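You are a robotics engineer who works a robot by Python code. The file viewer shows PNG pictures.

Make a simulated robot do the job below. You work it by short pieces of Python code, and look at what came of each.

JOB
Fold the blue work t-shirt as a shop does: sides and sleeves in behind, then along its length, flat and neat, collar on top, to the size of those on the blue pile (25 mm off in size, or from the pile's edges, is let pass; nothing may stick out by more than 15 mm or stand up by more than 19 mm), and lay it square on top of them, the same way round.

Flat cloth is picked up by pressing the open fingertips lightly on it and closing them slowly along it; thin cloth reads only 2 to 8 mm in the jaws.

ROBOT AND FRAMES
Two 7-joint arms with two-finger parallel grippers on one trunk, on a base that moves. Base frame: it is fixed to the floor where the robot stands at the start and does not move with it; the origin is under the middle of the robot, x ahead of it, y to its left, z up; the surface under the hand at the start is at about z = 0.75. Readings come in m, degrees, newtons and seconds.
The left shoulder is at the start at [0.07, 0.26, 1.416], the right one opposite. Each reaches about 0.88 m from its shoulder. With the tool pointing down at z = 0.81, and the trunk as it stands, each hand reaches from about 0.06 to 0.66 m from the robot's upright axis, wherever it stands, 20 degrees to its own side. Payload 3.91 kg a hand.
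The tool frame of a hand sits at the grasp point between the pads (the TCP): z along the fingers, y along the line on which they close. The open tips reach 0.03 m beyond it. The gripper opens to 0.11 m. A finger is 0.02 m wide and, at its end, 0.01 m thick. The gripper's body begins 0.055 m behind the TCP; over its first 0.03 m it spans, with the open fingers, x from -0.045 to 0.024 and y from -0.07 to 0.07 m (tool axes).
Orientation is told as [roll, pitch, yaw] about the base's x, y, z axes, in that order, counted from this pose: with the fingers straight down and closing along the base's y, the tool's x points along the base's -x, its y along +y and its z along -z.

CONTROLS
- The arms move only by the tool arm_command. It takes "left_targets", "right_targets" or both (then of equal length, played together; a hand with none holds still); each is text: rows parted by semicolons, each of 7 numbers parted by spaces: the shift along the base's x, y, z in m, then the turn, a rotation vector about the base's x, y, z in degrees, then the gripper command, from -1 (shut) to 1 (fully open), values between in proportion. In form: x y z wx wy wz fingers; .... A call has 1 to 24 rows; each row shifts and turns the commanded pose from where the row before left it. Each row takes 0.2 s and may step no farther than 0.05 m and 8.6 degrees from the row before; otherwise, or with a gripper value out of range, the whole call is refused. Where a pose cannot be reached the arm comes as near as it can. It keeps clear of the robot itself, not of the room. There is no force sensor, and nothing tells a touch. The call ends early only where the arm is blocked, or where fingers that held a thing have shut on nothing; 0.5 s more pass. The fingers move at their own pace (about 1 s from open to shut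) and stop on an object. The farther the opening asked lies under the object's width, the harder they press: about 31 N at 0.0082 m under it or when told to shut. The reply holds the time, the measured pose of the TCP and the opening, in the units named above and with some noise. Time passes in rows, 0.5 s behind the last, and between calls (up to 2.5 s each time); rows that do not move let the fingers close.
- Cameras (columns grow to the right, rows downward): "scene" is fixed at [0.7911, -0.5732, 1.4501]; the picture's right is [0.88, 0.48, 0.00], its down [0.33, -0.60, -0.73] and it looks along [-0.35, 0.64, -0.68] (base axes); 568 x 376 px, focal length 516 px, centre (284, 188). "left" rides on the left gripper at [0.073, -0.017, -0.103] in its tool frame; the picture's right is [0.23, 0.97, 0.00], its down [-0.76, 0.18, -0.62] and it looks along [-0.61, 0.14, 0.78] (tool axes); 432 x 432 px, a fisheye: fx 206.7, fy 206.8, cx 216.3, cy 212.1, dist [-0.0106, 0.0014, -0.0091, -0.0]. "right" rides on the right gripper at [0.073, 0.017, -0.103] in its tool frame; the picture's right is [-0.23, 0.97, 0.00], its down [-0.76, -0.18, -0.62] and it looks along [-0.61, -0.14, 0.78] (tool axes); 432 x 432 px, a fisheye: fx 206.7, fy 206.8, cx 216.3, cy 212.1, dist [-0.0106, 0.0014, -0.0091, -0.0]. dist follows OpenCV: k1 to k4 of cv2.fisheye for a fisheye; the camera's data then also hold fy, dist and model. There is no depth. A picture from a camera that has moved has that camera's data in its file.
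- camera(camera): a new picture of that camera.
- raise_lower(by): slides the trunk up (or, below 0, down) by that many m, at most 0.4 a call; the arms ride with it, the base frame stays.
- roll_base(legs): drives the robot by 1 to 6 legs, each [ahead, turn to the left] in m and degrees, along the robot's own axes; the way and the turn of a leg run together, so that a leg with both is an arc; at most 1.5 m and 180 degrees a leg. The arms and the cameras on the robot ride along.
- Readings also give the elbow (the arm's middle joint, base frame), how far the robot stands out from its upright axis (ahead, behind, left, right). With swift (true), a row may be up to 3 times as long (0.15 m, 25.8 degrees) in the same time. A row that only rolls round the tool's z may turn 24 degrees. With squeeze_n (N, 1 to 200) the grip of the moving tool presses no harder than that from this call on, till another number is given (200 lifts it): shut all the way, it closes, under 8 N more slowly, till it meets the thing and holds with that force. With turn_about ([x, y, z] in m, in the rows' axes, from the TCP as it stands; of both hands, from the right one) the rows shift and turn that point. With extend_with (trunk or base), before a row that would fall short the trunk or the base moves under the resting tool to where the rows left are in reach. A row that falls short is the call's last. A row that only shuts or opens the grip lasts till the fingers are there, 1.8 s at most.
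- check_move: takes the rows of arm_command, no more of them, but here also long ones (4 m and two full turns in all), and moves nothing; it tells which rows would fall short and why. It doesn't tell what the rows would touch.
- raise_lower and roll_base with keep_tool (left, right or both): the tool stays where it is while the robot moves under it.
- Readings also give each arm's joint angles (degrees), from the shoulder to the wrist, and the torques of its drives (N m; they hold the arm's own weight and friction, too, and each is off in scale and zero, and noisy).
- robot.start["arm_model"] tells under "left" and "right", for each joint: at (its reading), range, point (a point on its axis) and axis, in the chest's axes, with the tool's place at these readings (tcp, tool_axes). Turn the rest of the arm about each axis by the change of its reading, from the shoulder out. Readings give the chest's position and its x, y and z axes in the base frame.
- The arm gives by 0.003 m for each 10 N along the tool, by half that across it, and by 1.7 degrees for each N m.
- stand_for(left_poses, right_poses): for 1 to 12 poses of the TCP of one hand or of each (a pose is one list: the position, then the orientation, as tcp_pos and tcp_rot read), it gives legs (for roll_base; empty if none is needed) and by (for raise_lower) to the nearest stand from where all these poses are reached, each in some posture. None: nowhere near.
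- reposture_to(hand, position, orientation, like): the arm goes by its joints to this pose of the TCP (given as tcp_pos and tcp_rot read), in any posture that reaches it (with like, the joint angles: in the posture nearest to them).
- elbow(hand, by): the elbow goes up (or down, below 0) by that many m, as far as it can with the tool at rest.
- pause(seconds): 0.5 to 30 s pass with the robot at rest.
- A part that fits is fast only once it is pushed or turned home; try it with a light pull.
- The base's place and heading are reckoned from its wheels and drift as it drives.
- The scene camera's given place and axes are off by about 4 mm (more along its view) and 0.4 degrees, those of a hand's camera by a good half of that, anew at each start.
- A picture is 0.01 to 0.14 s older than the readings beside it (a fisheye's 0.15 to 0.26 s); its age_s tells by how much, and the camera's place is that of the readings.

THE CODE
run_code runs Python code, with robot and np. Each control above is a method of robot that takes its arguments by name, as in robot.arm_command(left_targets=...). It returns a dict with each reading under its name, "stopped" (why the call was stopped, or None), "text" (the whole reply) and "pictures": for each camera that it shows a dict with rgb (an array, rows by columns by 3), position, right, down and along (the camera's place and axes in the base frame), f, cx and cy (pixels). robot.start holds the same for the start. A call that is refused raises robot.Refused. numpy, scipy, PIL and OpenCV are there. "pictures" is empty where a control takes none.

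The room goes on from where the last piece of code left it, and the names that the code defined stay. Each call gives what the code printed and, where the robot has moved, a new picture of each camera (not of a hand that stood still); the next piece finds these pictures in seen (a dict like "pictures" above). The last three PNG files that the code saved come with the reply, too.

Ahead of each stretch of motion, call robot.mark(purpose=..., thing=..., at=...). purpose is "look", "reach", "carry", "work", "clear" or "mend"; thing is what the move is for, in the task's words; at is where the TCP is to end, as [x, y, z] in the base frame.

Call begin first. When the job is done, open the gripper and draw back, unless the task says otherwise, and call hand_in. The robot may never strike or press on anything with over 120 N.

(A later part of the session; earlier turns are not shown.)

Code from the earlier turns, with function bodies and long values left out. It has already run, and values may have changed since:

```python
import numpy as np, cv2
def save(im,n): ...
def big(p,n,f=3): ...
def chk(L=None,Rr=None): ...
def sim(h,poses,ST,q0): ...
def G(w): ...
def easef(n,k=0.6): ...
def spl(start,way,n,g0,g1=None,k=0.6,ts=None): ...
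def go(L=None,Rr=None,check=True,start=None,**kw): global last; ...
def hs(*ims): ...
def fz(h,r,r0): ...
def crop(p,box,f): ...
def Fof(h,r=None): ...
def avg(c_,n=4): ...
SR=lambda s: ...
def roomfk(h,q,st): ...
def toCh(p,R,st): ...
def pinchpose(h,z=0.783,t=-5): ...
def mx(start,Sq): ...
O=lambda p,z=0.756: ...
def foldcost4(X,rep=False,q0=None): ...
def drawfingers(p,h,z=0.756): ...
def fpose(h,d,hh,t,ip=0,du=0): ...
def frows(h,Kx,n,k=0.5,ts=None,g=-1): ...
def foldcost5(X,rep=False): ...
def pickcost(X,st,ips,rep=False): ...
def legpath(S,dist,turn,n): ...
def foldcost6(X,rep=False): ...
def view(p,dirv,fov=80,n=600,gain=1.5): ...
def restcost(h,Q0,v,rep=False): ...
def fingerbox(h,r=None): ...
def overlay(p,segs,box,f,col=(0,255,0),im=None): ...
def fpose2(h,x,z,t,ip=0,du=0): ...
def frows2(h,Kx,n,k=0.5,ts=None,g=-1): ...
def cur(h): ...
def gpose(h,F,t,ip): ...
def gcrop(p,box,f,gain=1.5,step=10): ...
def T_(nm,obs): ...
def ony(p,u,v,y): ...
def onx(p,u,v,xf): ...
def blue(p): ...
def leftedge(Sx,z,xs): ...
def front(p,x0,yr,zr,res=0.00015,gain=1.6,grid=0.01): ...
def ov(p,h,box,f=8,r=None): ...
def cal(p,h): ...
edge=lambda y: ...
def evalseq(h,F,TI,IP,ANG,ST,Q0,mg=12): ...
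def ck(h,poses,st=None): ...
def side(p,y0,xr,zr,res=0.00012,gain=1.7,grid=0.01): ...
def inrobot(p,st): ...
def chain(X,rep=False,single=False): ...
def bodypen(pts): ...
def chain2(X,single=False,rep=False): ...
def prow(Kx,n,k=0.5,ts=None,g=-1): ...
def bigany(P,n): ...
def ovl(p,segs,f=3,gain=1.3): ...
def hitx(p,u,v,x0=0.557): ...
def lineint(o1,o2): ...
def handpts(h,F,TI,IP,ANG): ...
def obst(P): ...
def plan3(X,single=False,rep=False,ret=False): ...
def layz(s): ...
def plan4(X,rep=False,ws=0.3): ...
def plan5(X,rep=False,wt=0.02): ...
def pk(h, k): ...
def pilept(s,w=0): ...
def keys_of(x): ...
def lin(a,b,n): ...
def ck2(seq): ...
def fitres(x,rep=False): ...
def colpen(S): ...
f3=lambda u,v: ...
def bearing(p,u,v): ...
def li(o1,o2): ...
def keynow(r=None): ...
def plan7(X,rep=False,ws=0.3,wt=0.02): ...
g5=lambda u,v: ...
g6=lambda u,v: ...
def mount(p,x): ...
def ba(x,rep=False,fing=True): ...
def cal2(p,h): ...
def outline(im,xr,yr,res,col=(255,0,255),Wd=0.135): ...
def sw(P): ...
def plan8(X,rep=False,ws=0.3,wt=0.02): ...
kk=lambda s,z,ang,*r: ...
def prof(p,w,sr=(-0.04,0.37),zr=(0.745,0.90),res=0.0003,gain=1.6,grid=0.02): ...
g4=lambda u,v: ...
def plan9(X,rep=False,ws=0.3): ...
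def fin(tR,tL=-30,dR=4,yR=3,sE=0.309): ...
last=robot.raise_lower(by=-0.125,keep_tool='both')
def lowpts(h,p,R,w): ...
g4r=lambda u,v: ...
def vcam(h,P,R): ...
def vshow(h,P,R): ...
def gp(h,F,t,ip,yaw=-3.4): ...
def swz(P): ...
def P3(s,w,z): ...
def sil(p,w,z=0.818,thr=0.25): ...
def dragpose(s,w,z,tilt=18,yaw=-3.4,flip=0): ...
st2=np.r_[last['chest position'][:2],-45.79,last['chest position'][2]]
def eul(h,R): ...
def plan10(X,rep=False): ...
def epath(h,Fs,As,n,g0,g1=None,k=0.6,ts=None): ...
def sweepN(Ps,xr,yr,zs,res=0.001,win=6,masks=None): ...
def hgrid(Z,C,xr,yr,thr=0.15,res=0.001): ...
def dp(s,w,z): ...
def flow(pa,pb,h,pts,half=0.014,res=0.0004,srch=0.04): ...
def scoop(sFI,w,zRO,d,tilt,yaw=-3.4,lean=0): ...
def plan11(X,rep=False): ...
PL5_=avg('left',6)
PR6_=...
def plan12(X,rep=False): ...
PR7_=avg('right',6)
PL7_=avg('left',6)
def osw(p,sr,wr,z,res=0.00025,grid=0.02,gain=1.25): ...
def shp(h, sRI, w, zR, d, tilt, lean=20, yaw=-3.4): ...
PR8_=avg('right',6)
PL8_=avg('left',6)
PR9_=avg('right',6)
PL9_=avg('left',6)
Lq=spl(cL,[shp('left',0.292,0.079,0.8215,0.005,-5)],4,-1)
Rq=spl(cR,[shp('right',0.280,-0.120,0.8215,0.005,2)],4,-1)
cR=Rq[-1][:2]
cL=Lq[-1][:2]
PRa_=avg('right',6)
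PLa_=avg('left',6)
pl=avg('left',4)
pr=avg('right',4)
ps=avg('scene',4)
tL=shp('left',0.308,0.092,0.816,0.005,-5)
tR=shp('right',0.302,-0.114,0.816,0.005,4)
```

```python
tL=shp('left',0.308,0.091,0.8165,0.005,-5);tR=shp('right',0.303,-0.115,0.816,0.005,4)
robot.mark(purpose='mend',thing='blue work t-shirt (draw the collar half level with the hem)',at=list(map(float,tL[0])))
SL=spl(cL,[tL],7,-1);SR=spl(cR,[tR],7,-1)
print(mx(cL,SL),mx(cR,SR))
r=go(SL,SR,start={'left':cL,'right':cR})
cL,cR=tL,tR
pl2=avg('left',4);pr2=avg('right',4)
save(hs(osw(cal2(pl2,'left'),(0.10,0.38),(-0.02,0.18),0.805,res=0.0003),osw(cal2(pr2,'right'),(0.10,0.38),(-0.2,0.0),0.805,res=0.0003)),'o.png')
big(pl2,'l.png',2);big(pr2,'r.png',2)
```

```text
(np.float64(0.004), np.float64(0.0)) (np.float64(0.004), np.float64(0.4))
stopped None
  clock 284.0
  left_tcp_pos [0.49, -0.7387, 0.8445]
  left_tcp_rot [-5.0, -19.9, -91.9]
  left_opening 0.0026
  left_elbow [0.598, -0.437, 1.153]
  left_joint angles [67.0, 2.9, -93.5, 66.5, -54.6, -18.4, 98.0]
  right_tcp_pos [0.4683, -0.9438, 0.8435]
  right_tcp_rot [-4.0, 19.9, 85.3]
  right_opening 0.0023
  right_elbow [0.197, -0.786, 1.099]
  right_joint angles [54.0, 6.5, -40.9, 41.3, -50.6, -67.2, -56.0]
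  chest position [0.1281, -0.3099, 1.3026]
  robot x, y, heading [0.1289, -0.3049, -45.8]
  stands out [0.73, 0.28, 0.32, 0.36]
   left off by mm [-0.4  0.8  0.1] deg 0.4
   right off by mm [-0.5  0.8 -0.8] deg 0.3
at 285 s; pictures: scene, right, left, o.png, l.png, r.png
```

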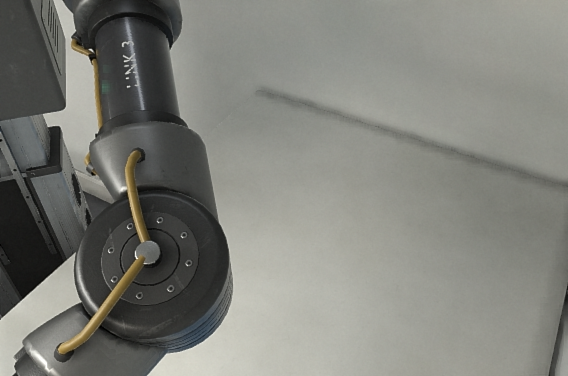

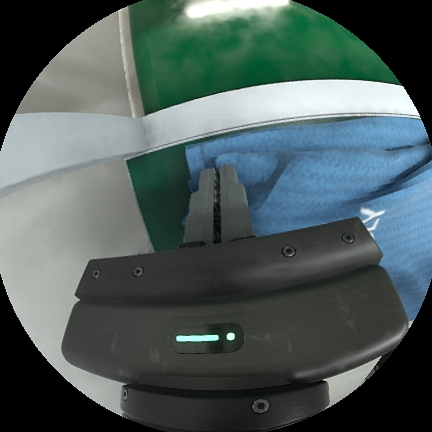

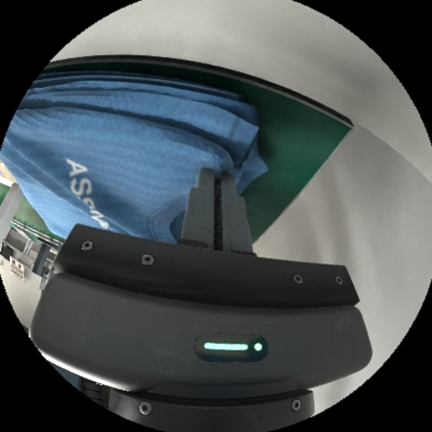

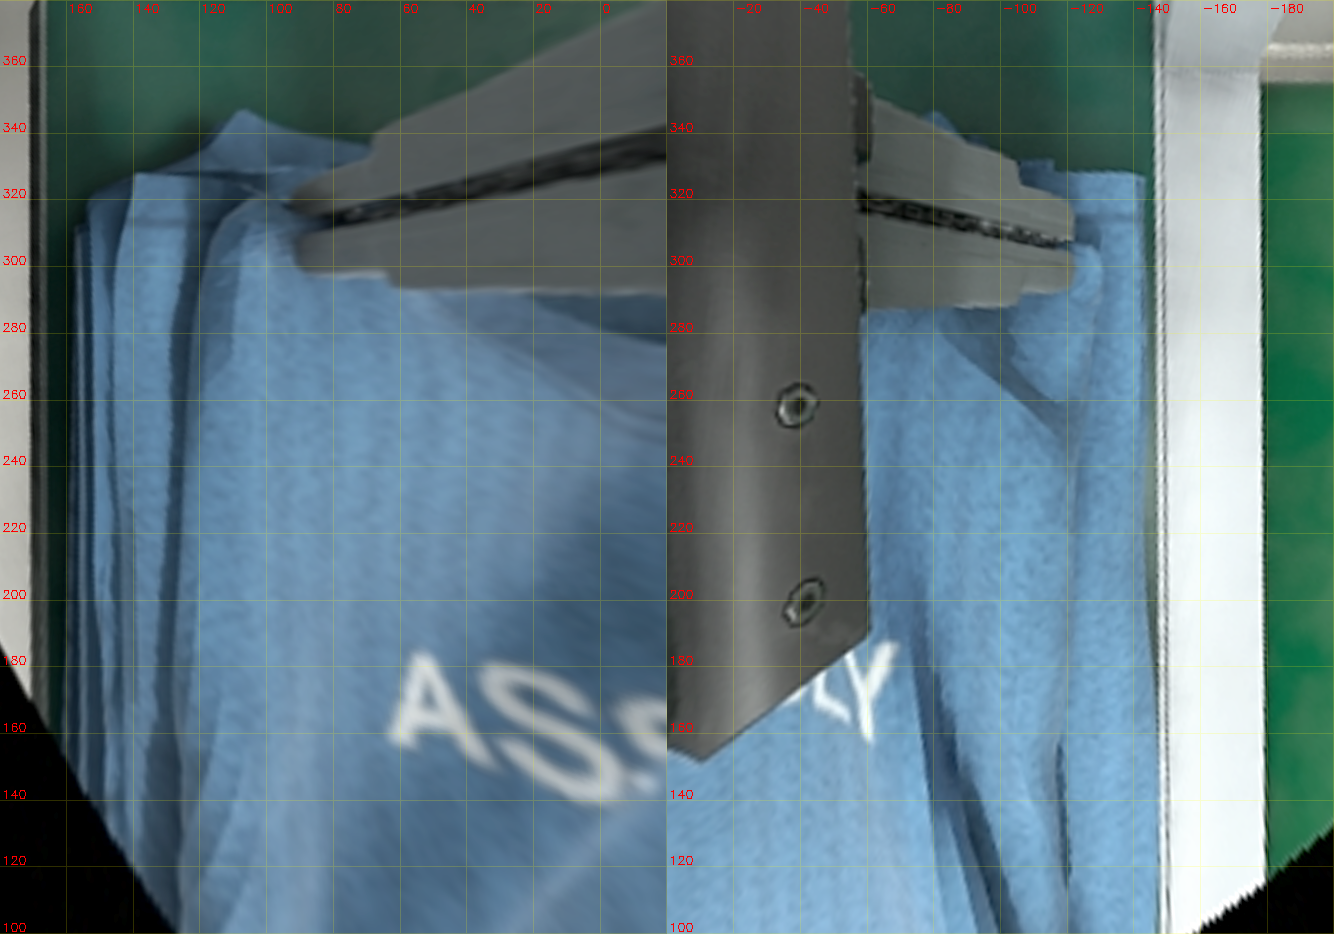

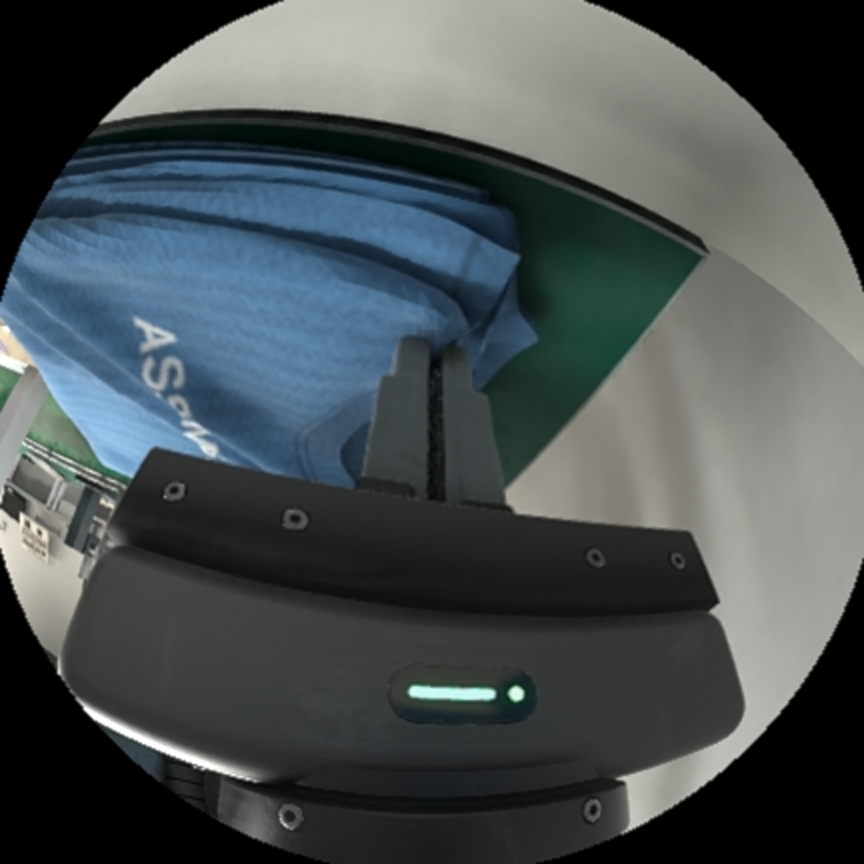

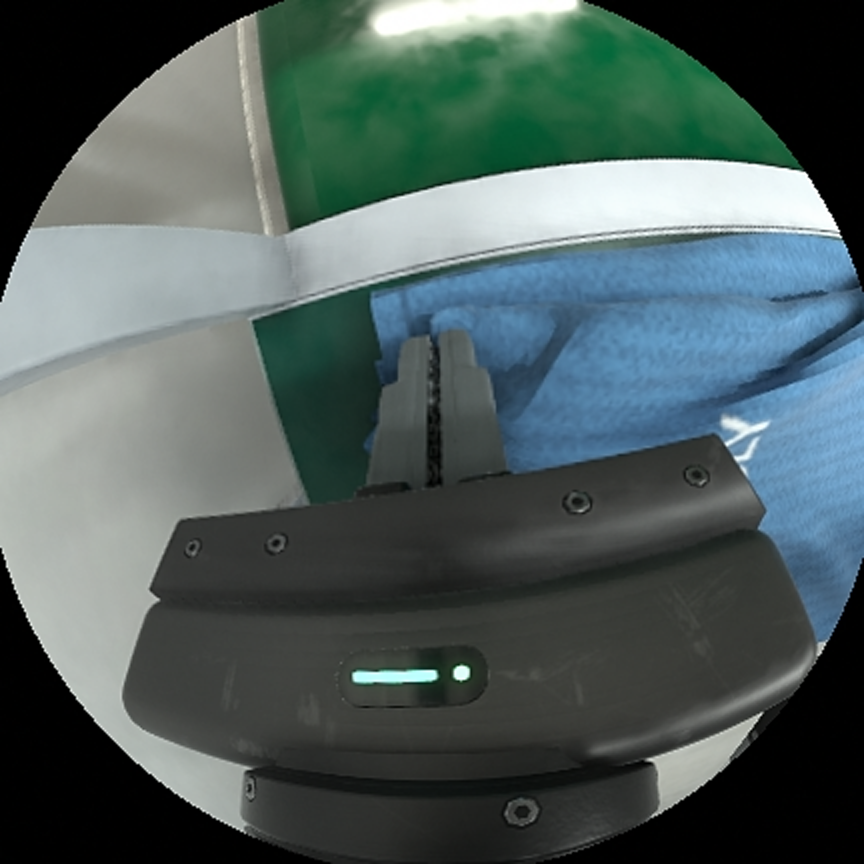

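```python
L_=[(k,swz(np.array(v['position'])).round(3)) for k,v in list(globals().items()) if isinstance(v,dict) and 'rgb' in v and 'position' in v and v['rgb'].shape[0]==432]
for k,p in L_[-40:]: print(k,p)
save(osw(cal2(pl2,'left'),(-0.04,0.38),(-0.18,0.18),0.81,res=0.0004),'l.png')
save(osw(cal2(pr2,'right'),(-0.04,0.38),(-0.18,0.18),0.81,res=0.0004),'r.png')
```

```text
Lf [0.329 0.236 0.866]
Rf [ 0.308 -0.111  0.959]
PLr [0.348 0.247 0.92 ]
PRr [ 0.313 -0.099  1.016]
Lr2 [0.348 0.248 0.918]
Rr2 [ 0.316 -0.1    1.016]
Lh [0.313 0.213 1.004]
PLp [0.311 0.213 1.006]
PRp [-0.05  -0.01   0.889]
PLq [0.312 0.213 1.006]
PRq [-0.061 -0.01   0.887]
Lq2 [0.313 0.214 1.004]
Rq2 [-0.061 -0.013  0.887]
Rp2 [-0.05  -0.013  0.888]
PLs [0.311 0.213 1.006]
PRs [-0.03  -0.154  0.96 ]
Ls [0.312 0.213 1.004]
Rs [-0.028 -0.155  0.961]
PR1_ [-0.03  -0.157  0.915]
PR2_ [-0.023 -0.158  0.911]
PL2_ [0.31  0.214 1.006]
PR3_ [-0.051 -0.158  0.91 ]
PL3_ [0.311 0.213 1.006]
PR4_ [-0.072 -0.158  0.907]
PL4_ [0.311 0.213 1.005]
PR5_ [-0.08  -0.154  0.957]
PL5_ [0.311 0.213 1.005]
PR6_ [-0.048  0.01   0.956]
PR7_ [ 0.246 -0.128  1.004]
PL7_ [0.292 0.2   0.963]
L7 [0.293 0.2   0.962]
R7 [ 0.248 -0.128  1.004]
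PR8_ [ 0.268 -0.143  0.954]
PL8_ [0.292 0.191 0.906]
PR9_ [ 0.258 -0.143  0.952]
PL9_ [0.282 0.192 0.905]
PRa_ [ 0.26  -0.142  0.969]
PLa_ [0.286 0.193 0.923]
pl2 [0.302 0.206 0.917]
pr2 [ 0.278 -0.137  0.963]
at 285 s; pictures: l.png, r.png
```

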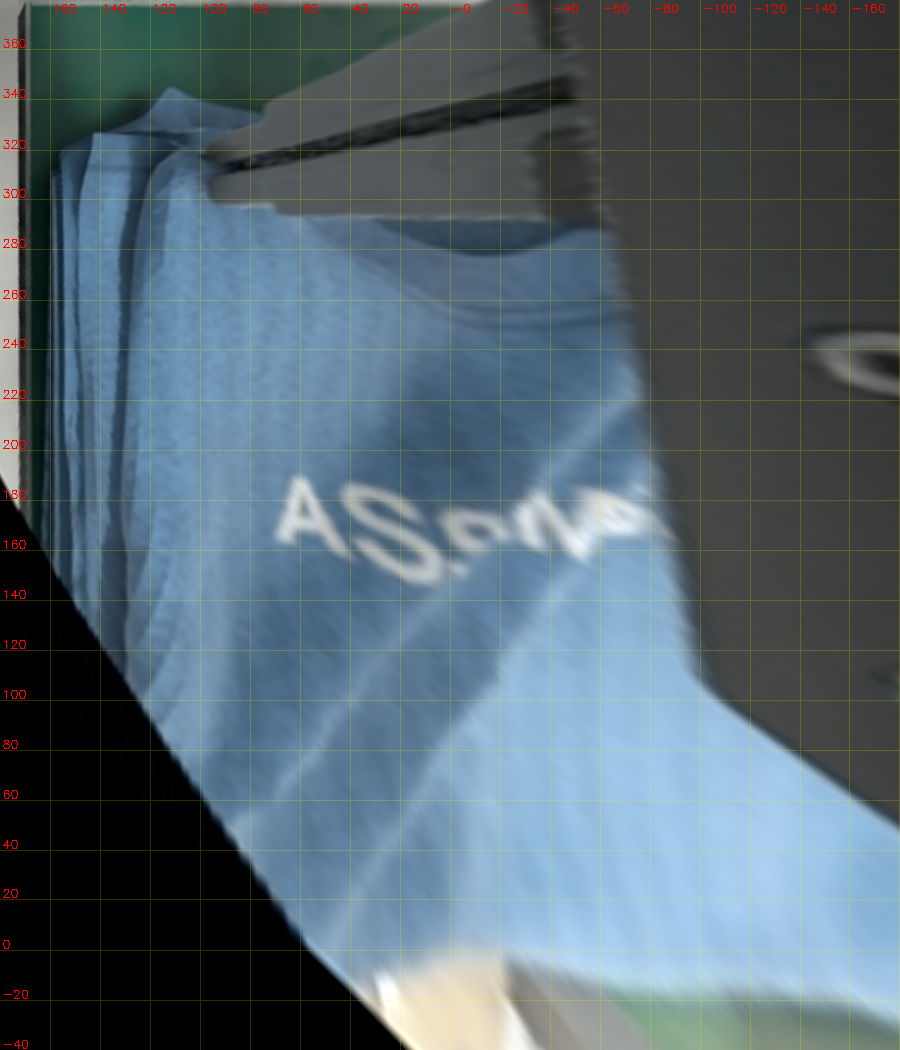

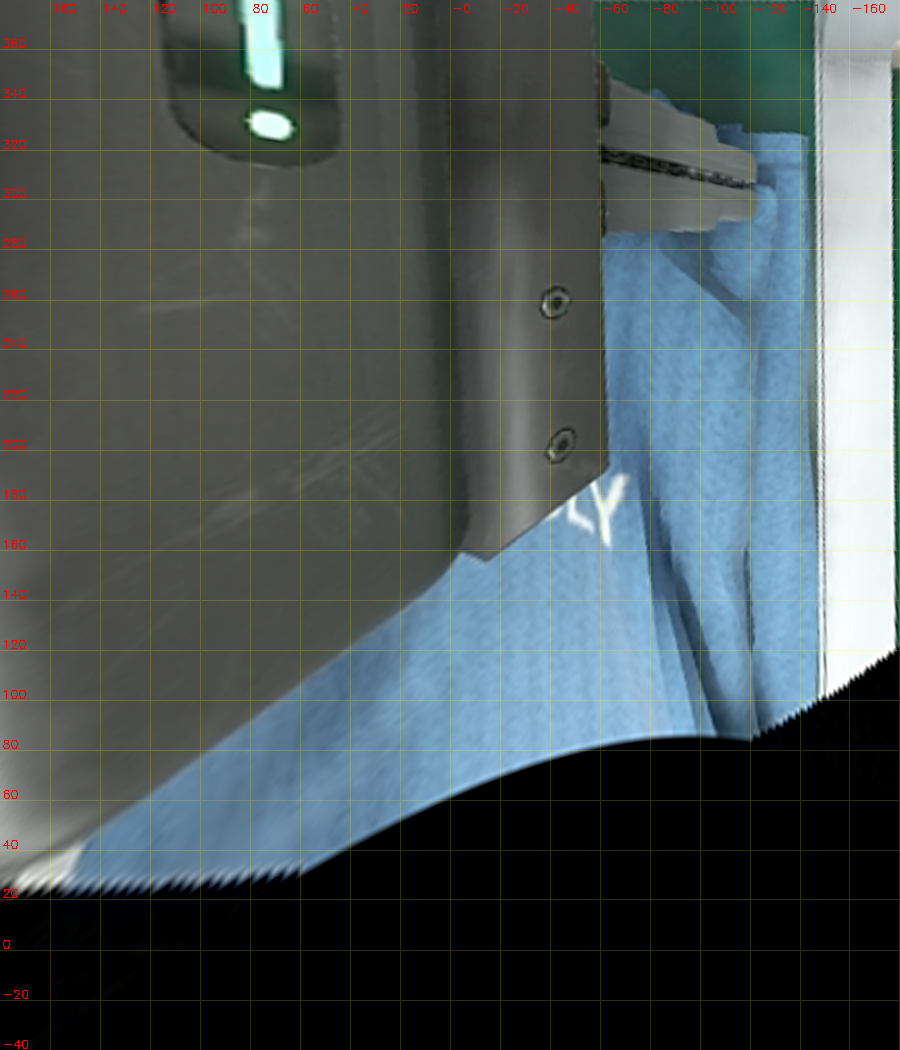

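```python
sr=(-0.04,0.38);wr=(-0.18,0.18)
save(hs(*[osw(cal2(p,'left'),sr,wr,0.81,res=0.0006) for p in (PL7_,PLa_,pl2)]),'l.png')
save(hs(*[osw(cal2(p,'right'),sr,wr,0.81,res=0.0006) for p in (PR7_,PRa_,pr2)]),'r.png')
save(hs(osw(cal2(PL5_,'left'),sr,wr,0.81,res=0.0005),osw(cal2(PR6_,'right'),sr,wr,0.81,res=0.0005)),'o.png')
```

```text
at 285 s; pictures: l.png, r.png, o.png
```

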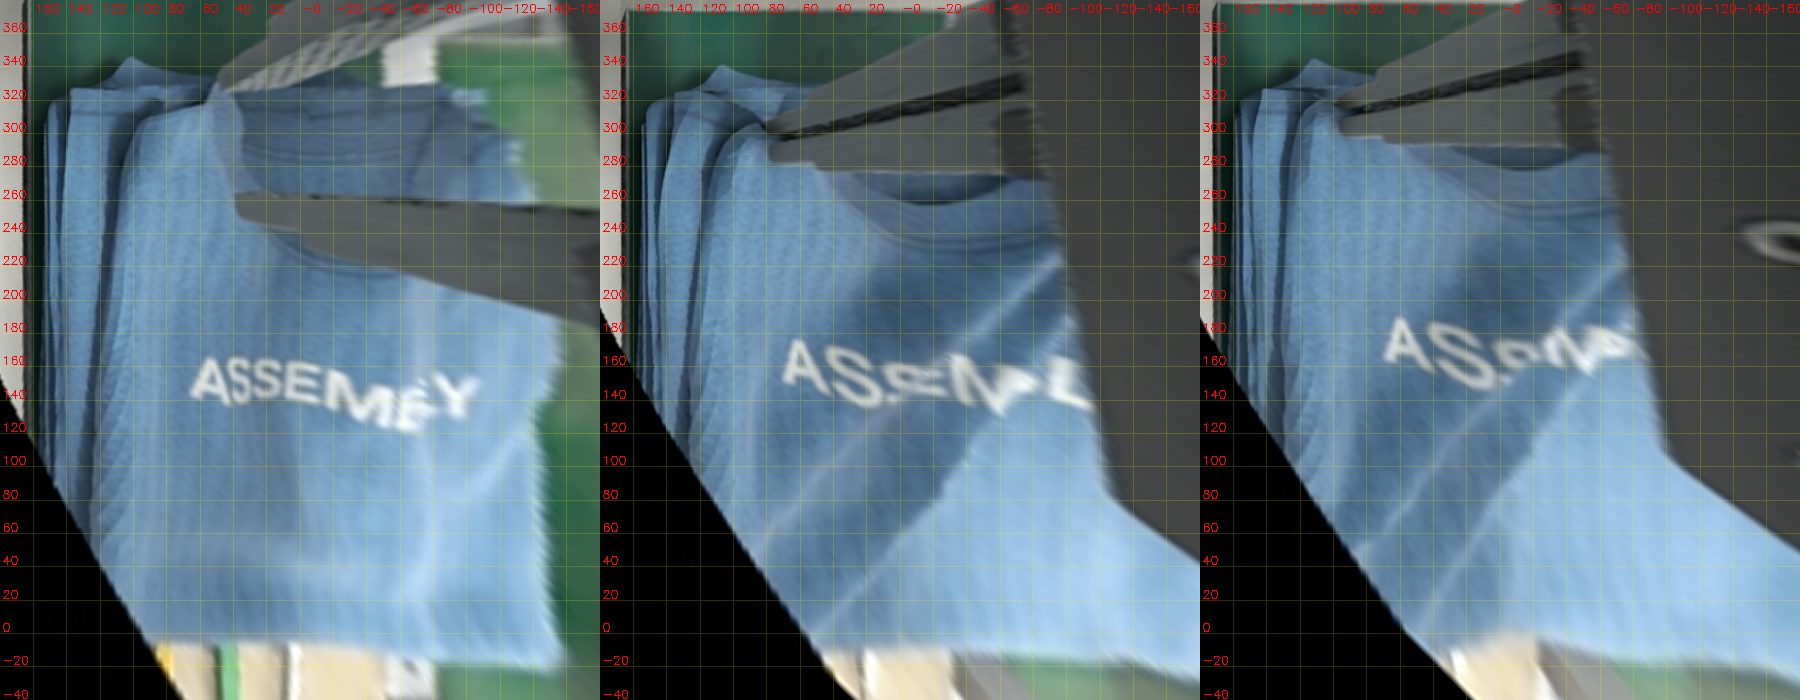

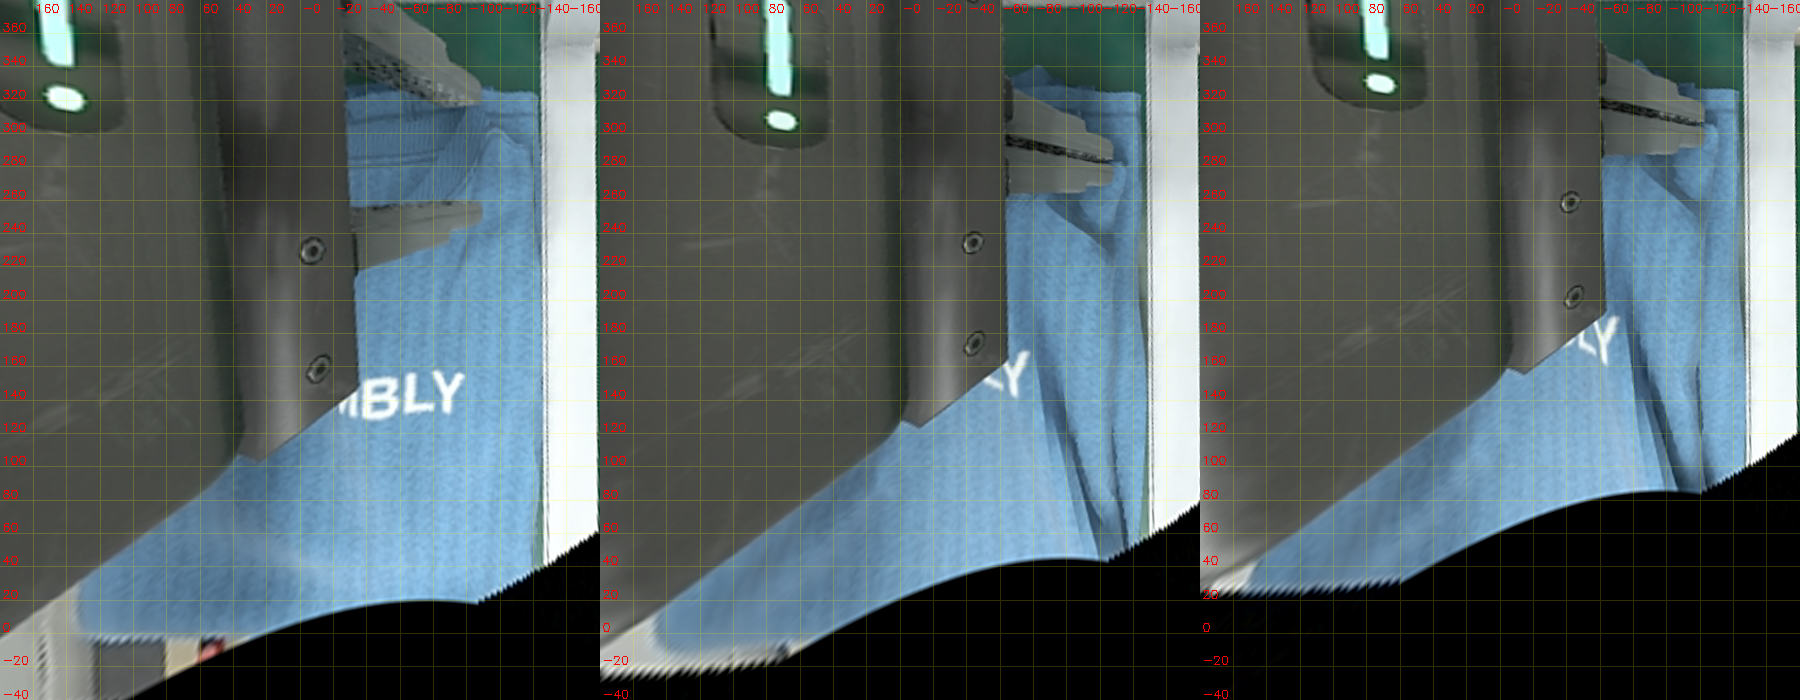

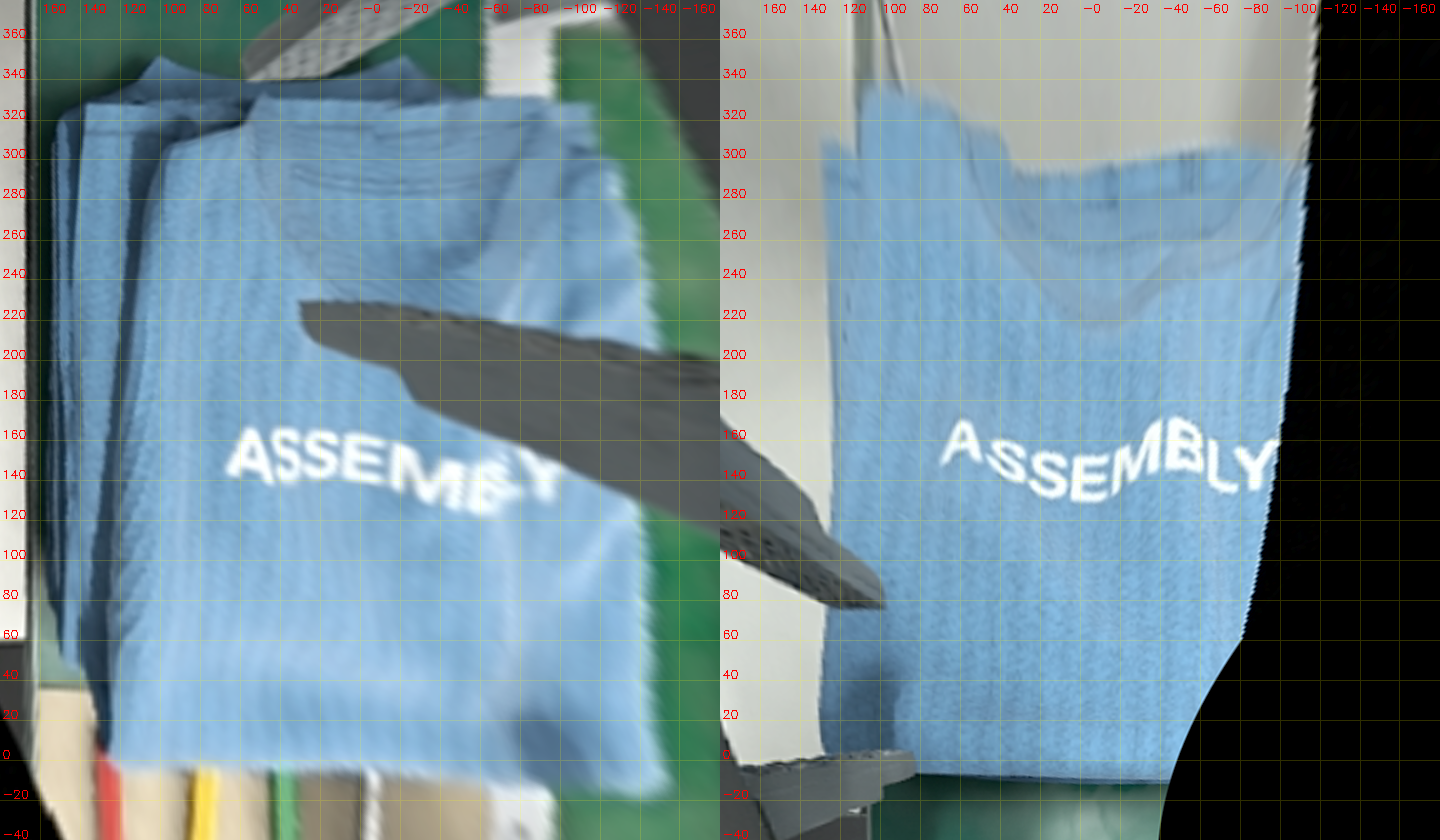

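```python
box=(130,110,432,330)
g=lambda p:(255*(crop(p,box,3)/255.)**(1/1.3)).astype(np.uint8)
save(np.vstack([hs(g(PR8_),g(PR9_)),hs(g(PRa_),g(pr2))]),'r.png')
box=(0,60,300,270)
save(np.vstack([hs(g(PL8_),g(PL9_)),hs(g(PLa_),g(pl2))]),'l.png')
```

```text
at 285 s; pictures: r.png, l.png
```

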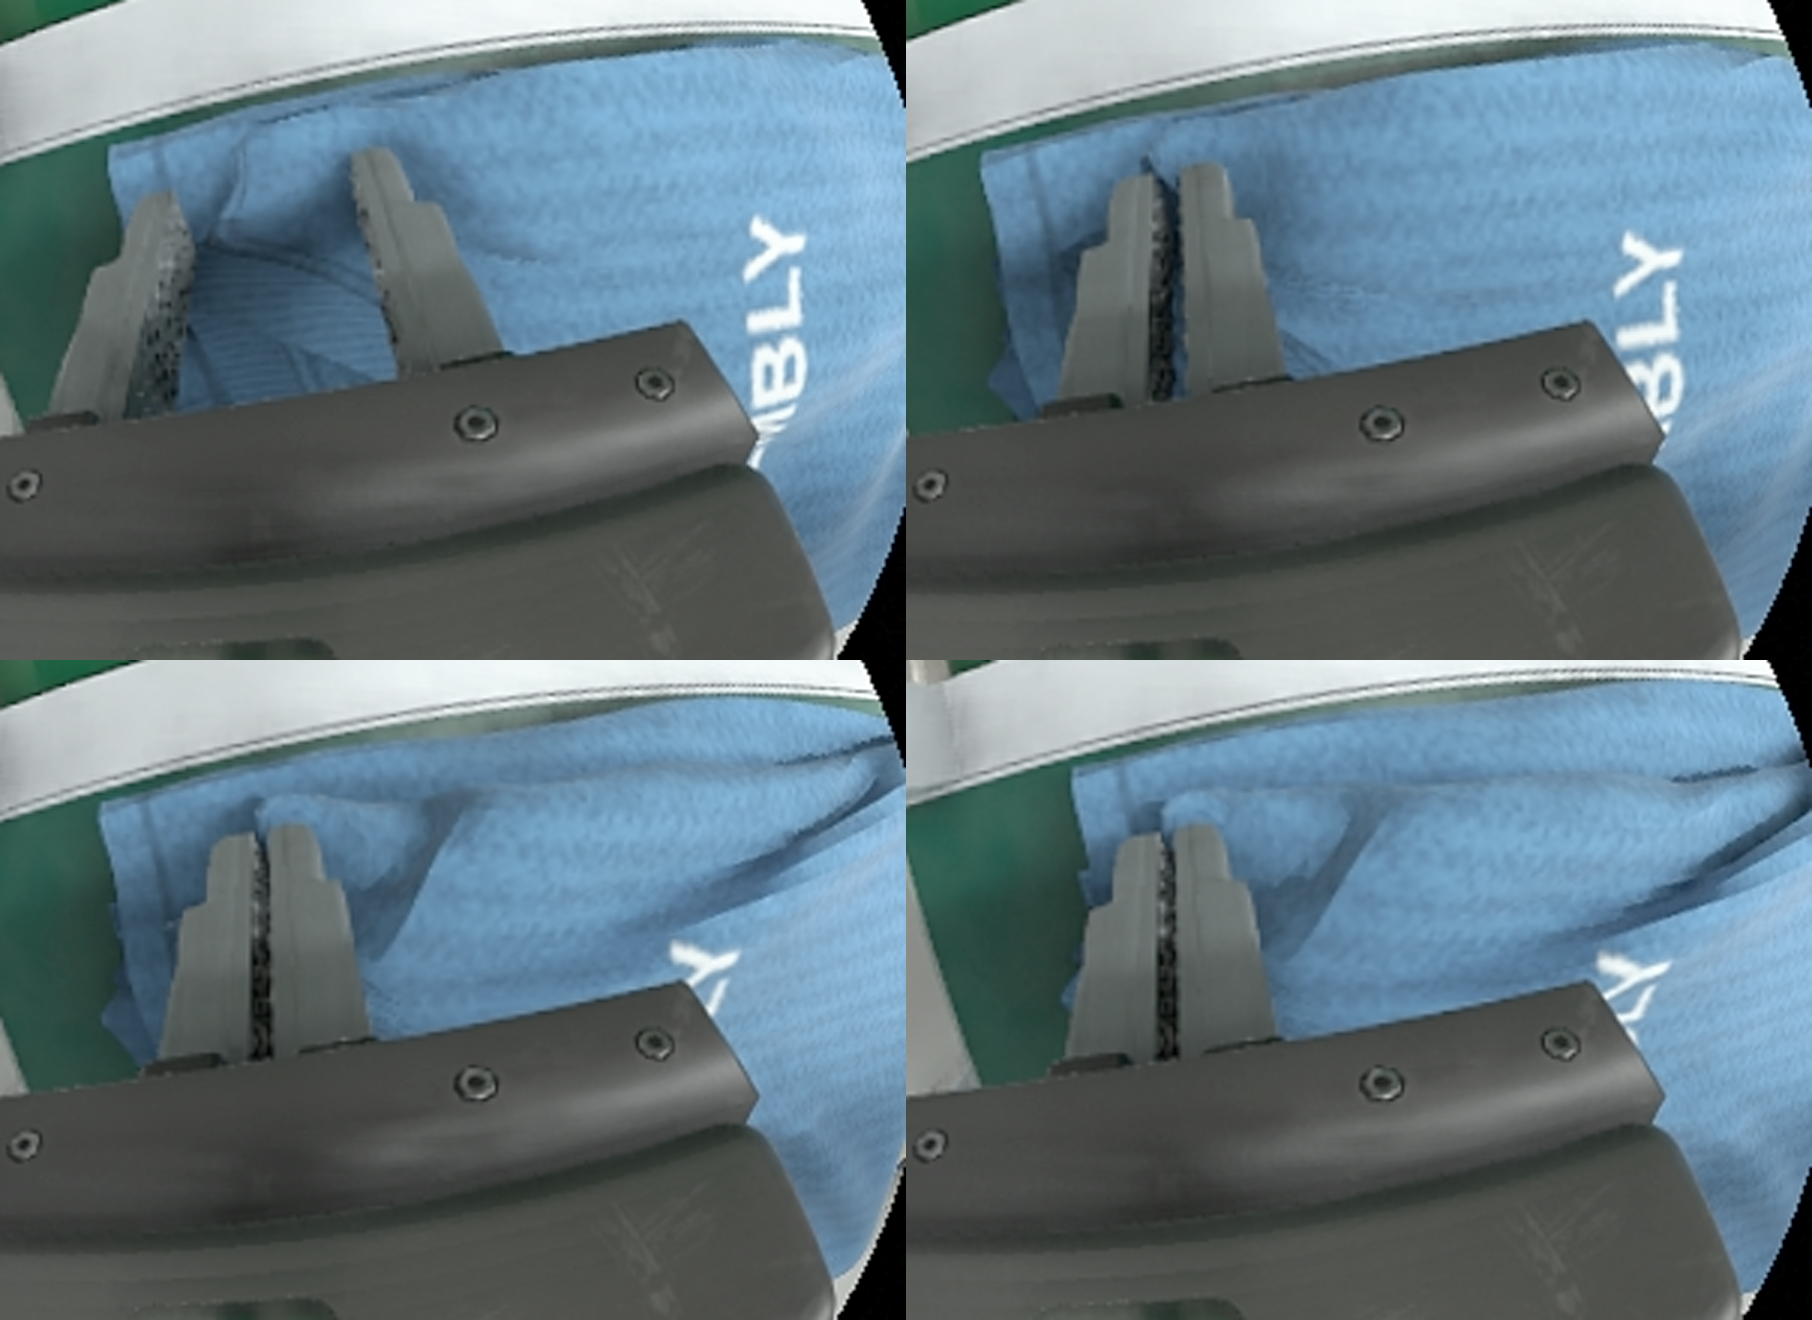

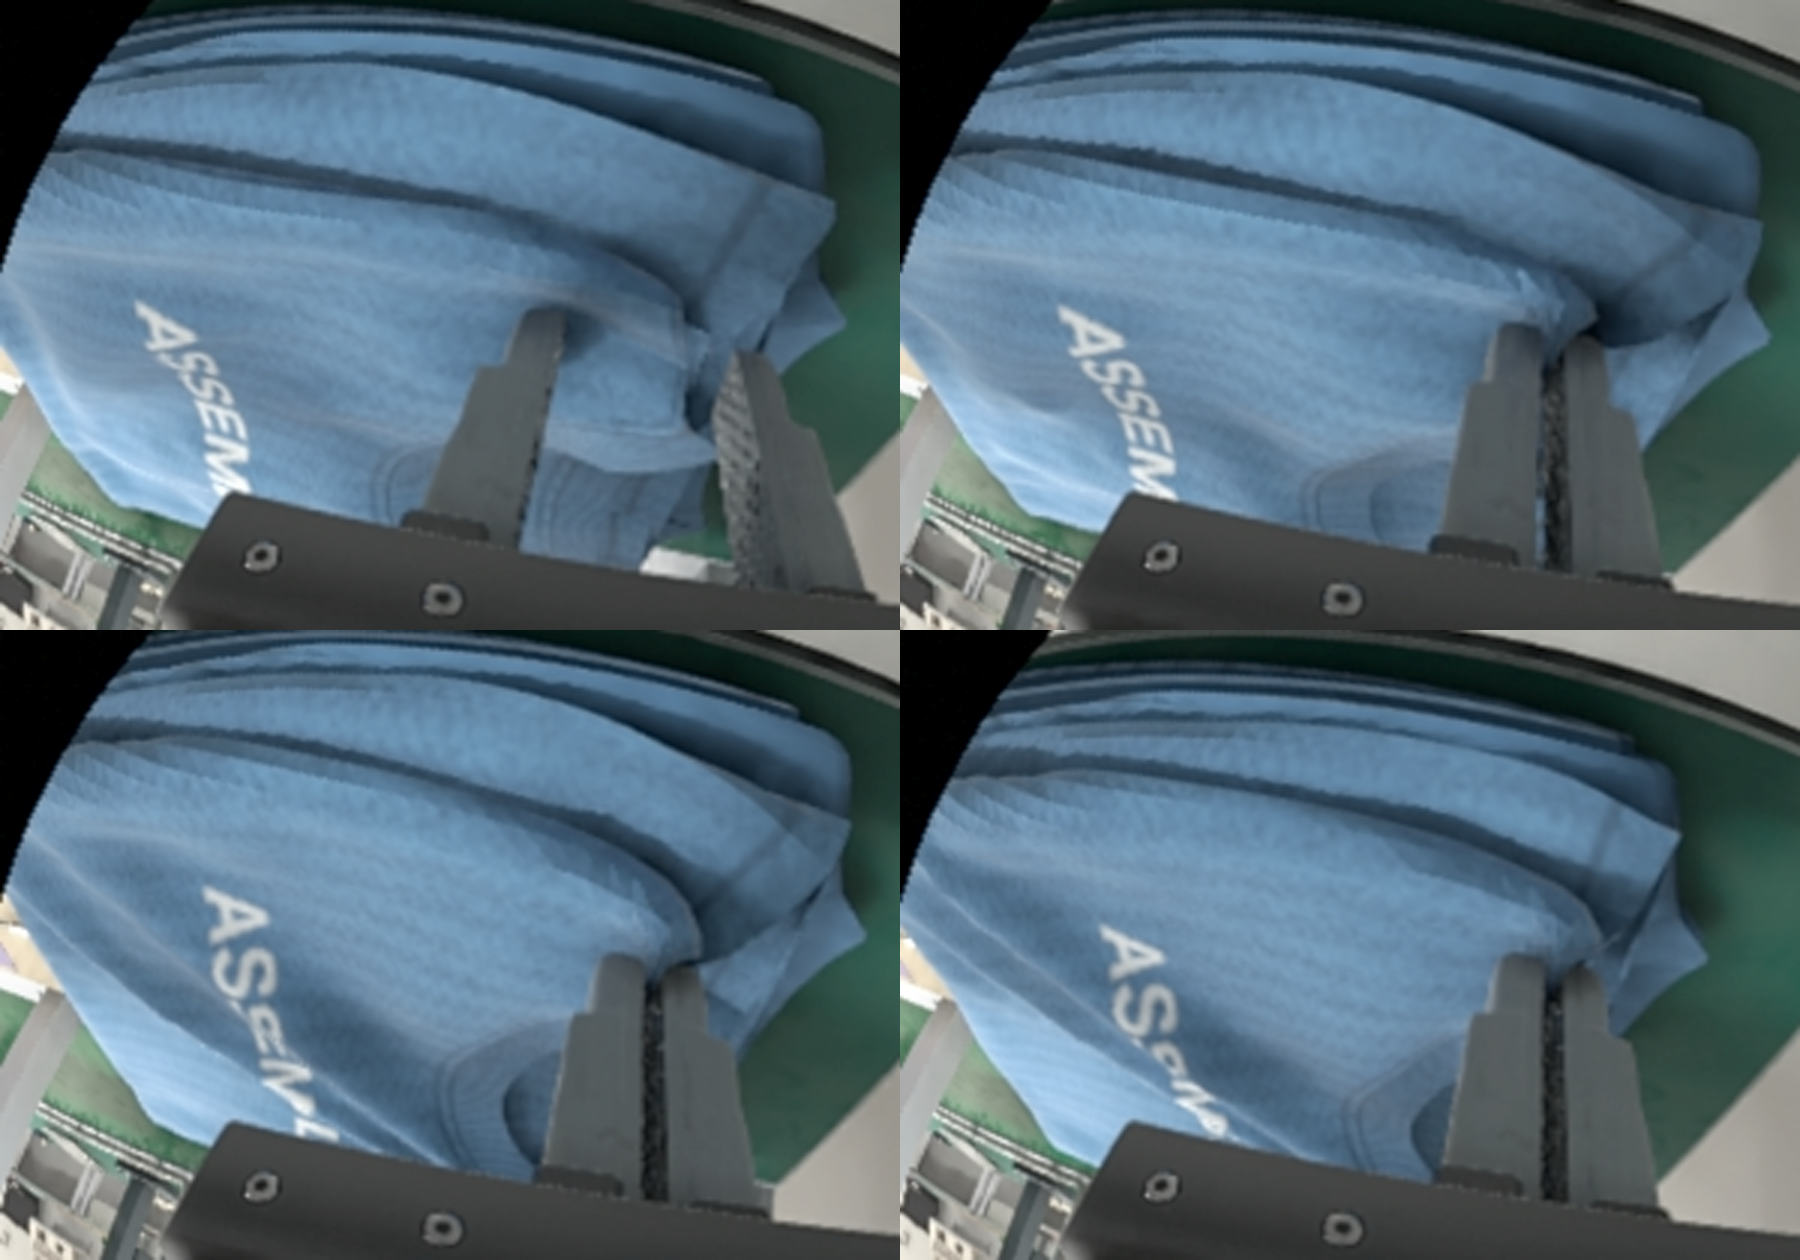

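```python
tL=shp('left',0.309,0.094,0.8085,0.005,-5);tR=shp('right',0.299,-0.125,0.8075,0.005,3)
robot.mark(purpose='mend',thing='blue work t-shirt (lay the shoulders down level with the hem)',at=list(map(float,tL[0])))
SL=spl(cL,[tL],5,-1);SR=spl(cR,[tR],5,-1)
r0=last
r=go(SL,SR,start={'left':cL,'right':cR})
cL,cR=tL,tR
print(fz('left',r,r0),fz('right',r,r0))
pl3=avg('left',4);pr3=avg('right',4)
sr=(-0.04,0.38);wr=(-0.18,0.18)
save(hs(osw(cal2(pl3,'left'),sr,wr,0.81,res=0.0005),osw(cal2(pr3,'right'),sr,wr,0.81,res=0.0005)),'o.png')
big(pl3,'l.png',2);big(pr3,'r.png',2)
```

```text
stopped None
  clock 286.1
  left_tcp_pos [0.4918, -0.7362, 0.8371]
  left_tcp_rot [-5.0, -19.9, -91.9]
  left_opening 0.0026
  left_elbow [0.598, -0.434, 1.149]
  left_joint angles [66.4, 3.1, -93.8, 66.0, -53.8, -18.4, 97.1]
  right_tcp_pos [0.464, -0.9538, 0.8353]
  right_tcp_rot [-2.9, 20.3, 85.7]
  right_opening 0.0023
  right_elbow [0.201, -0.787, 1.104]
  right_joint angles [55.0, 6.3, -42.7, 37.5, -47.8, -65.0, -58.8]
  chest position [0.1282, -0.3097, 1.3026]
  robot x, y, heading [0.1289, -0.3049, -45.8]
  stands out [0.74, 0.28, 0.32, 0.36]
   left off by mm [0.2 0.3 0.7] deg 0.4
   right off by mm [-0.7  0.5 -0.5] deg 0.4
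(-0.043256526058926846, array([-0.1, -0.2, -0.1,  0.7, -0.1, -0.1,  0.1])) (-0.5503092543287079, array([ 0.7,  0.5, -0.2, -0.5,  0. ,  0.1, -0. ]))
at 287 s; pictures: scene, right, left, o.png, l.png, r.png
```

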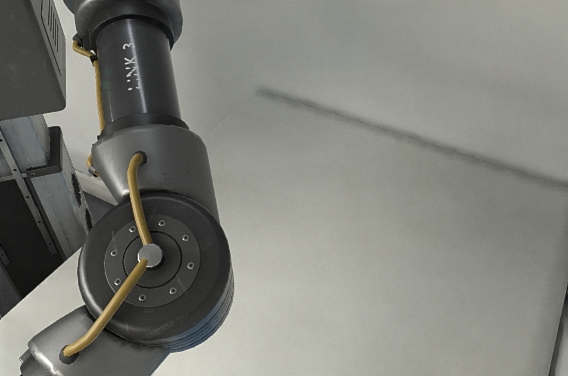

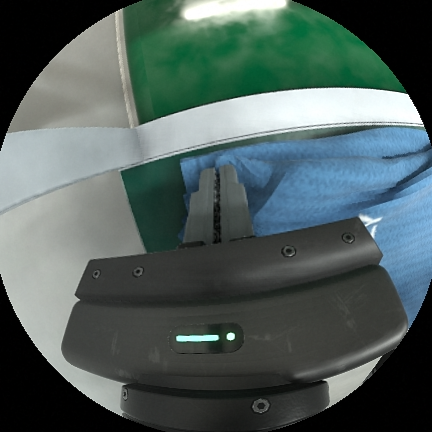

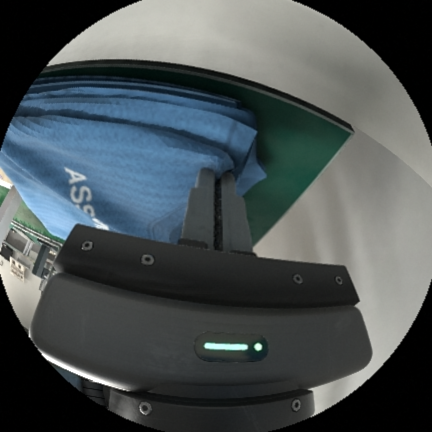

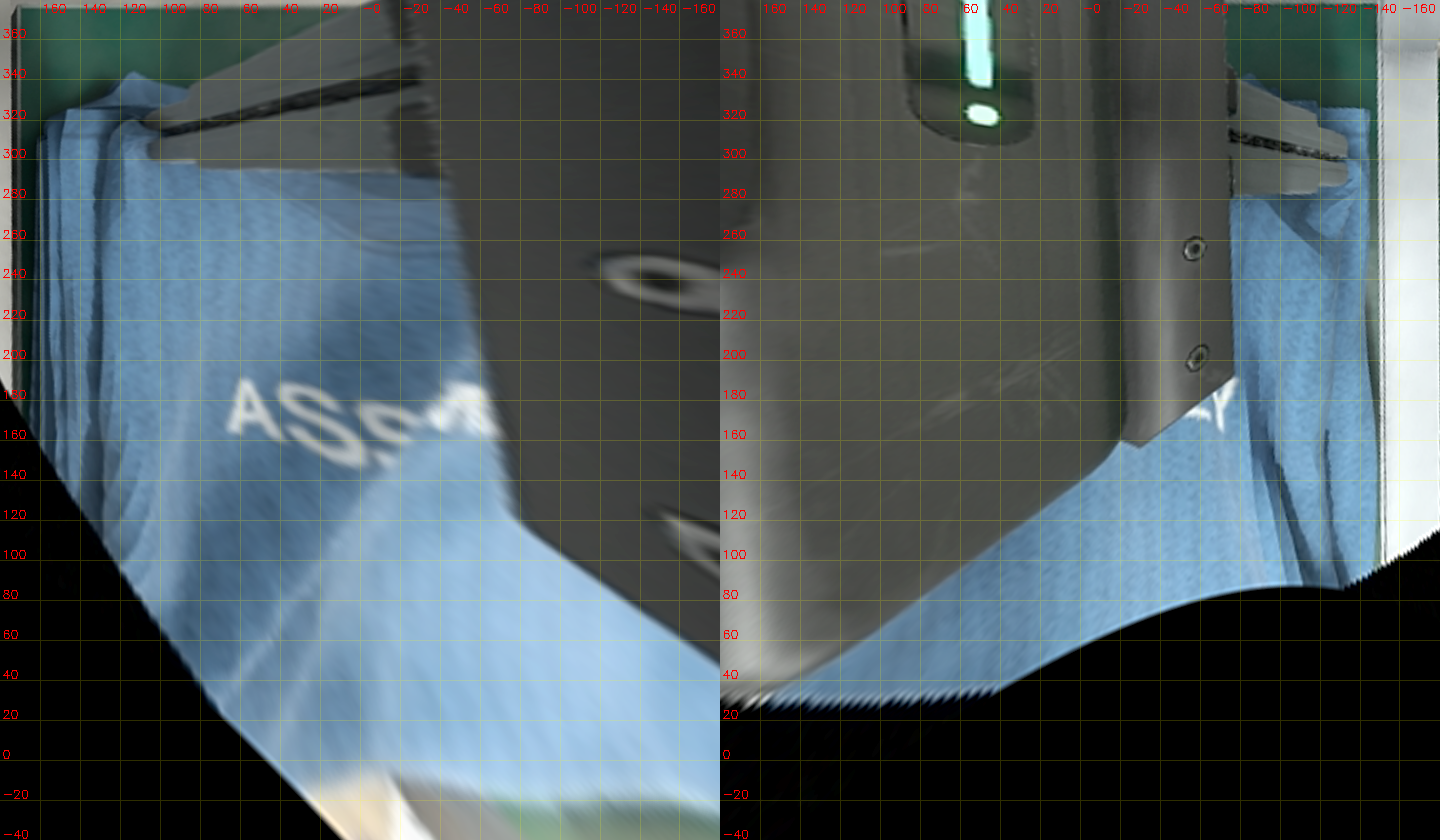

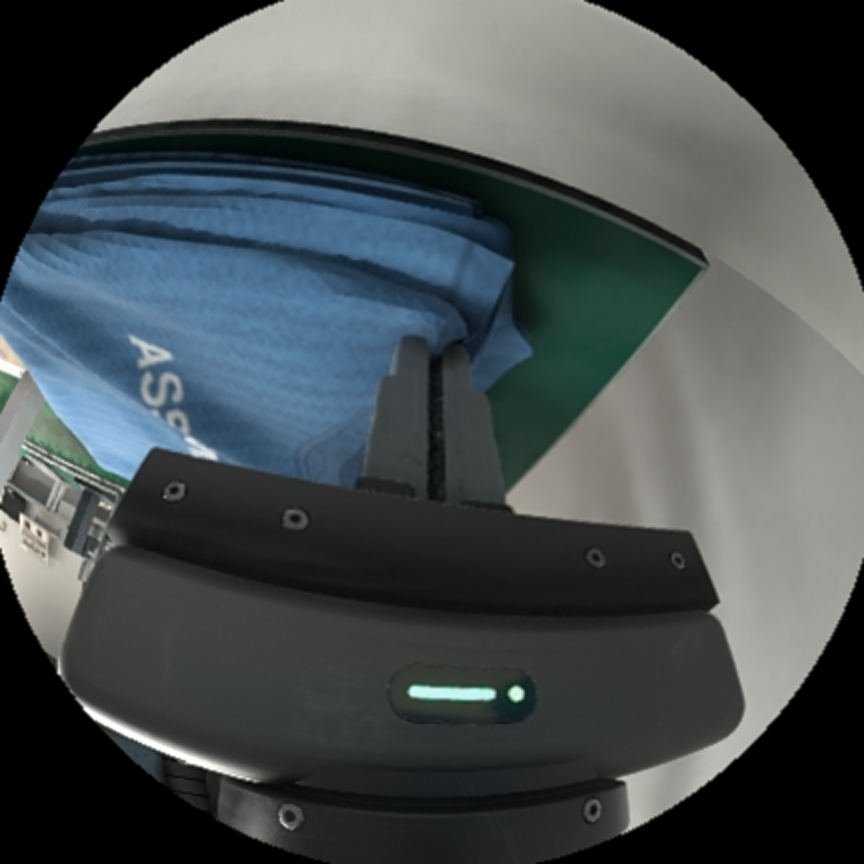

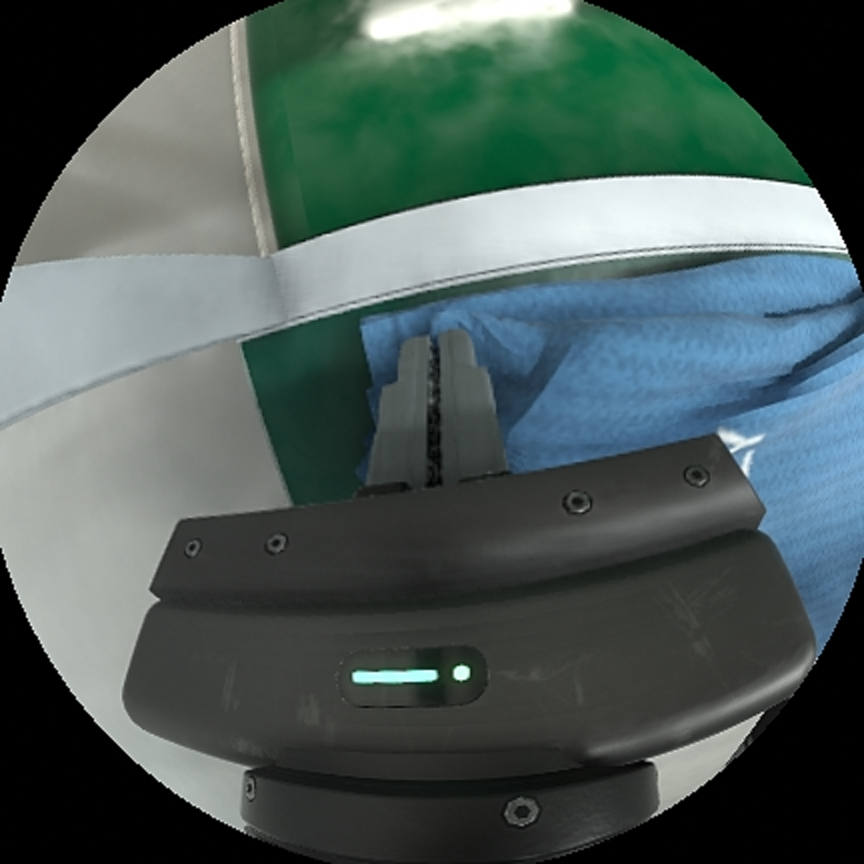

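```python
def shpath(h,a,b,n,k=0.6):
    a=np.array(a,float);b=np.array(b,float);out=[]
    for t in easef(n,k):
        x=a+(b-a)*t;out.append((*shp(h,*x),G(x[3])))
    return out
aL=(0.309,0.094,0.8085,0.005,-5);bL=(0.309,0.094,0.812,0.036,2)
aR=(0.299,-0.125,0.8075,0.005,3);bR=(0.297,-0.125,0.811,0.038,7)
SL=shpath('left',aL,bL,5);SR=shpath('right',aR,bR,5)
print(mx(cL,SL),mx(cR,SR),[round(s[2],2) for s in SR])
robot.mark(purpose='clear',thing='blue work t-shirt (let go of the shoulders)',at=list(map(float,SL[-1][0])))
r=go(SL,SR,start={'left':cL,'right':cR})
if r is not None:
    cL,cR=SL[-1][:2],SR[-1][:2]
    pl4=avg('left',4);pr4=avg('right',4)
    save(hs(osw(cal2(pl4,'left'),sr,wr,0.81,res=0.0005),osw(cal2(pr4,'right'),sr,wr,0.81,res=0.0005)),'o.png')
    big(pl4,'l.png',2);big(pr4,'r.png',2)
```

```text
(np.float64(0.003), np.float64(1.8)) (np.float64(0.003), np.float64(1.0)) [-0.82, -0.69, -0.53, -0.39, -0.31]
stopped None
  clock 288.2
  left_tcp_pos [0.504, -0.7368, 0.8409]
  left_tcp_rot [2.4, -19.9, -94.3]
  left_opening 0.036
  left_elbow [0.597, -0.441, 1.159]
  left_joint angles [68.3, 2.3, -97.3, 67.9, -53.9, -23.7, 99.4]
  right_tcp_pos [0.4769, -0.955, 0.8401]
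  right_tcp_rot [-6.9, 19.7, 84.4]
  right_opening 0.038
  right_elbow [0.199, -0.788, 1.104]
  right_joint angles [54.9, 6.6, -42.6, 38.7, -46.2, -62.4, -58.8]
  chest position [0.1283, -0.31, 1.3027]
  robot x, y, heading [0.1289, -0.3049, -45.8]
  stands out [0.74, 0.28, 0.32, 0.36]
   left off by mm [0.4 0.5 0.1] deg 0.3
   right off by mm [-0.2  0.1 -1.1] deg 0.6
at 289 s; pictures: scene, right, left, o.png, l.png, r.png
```

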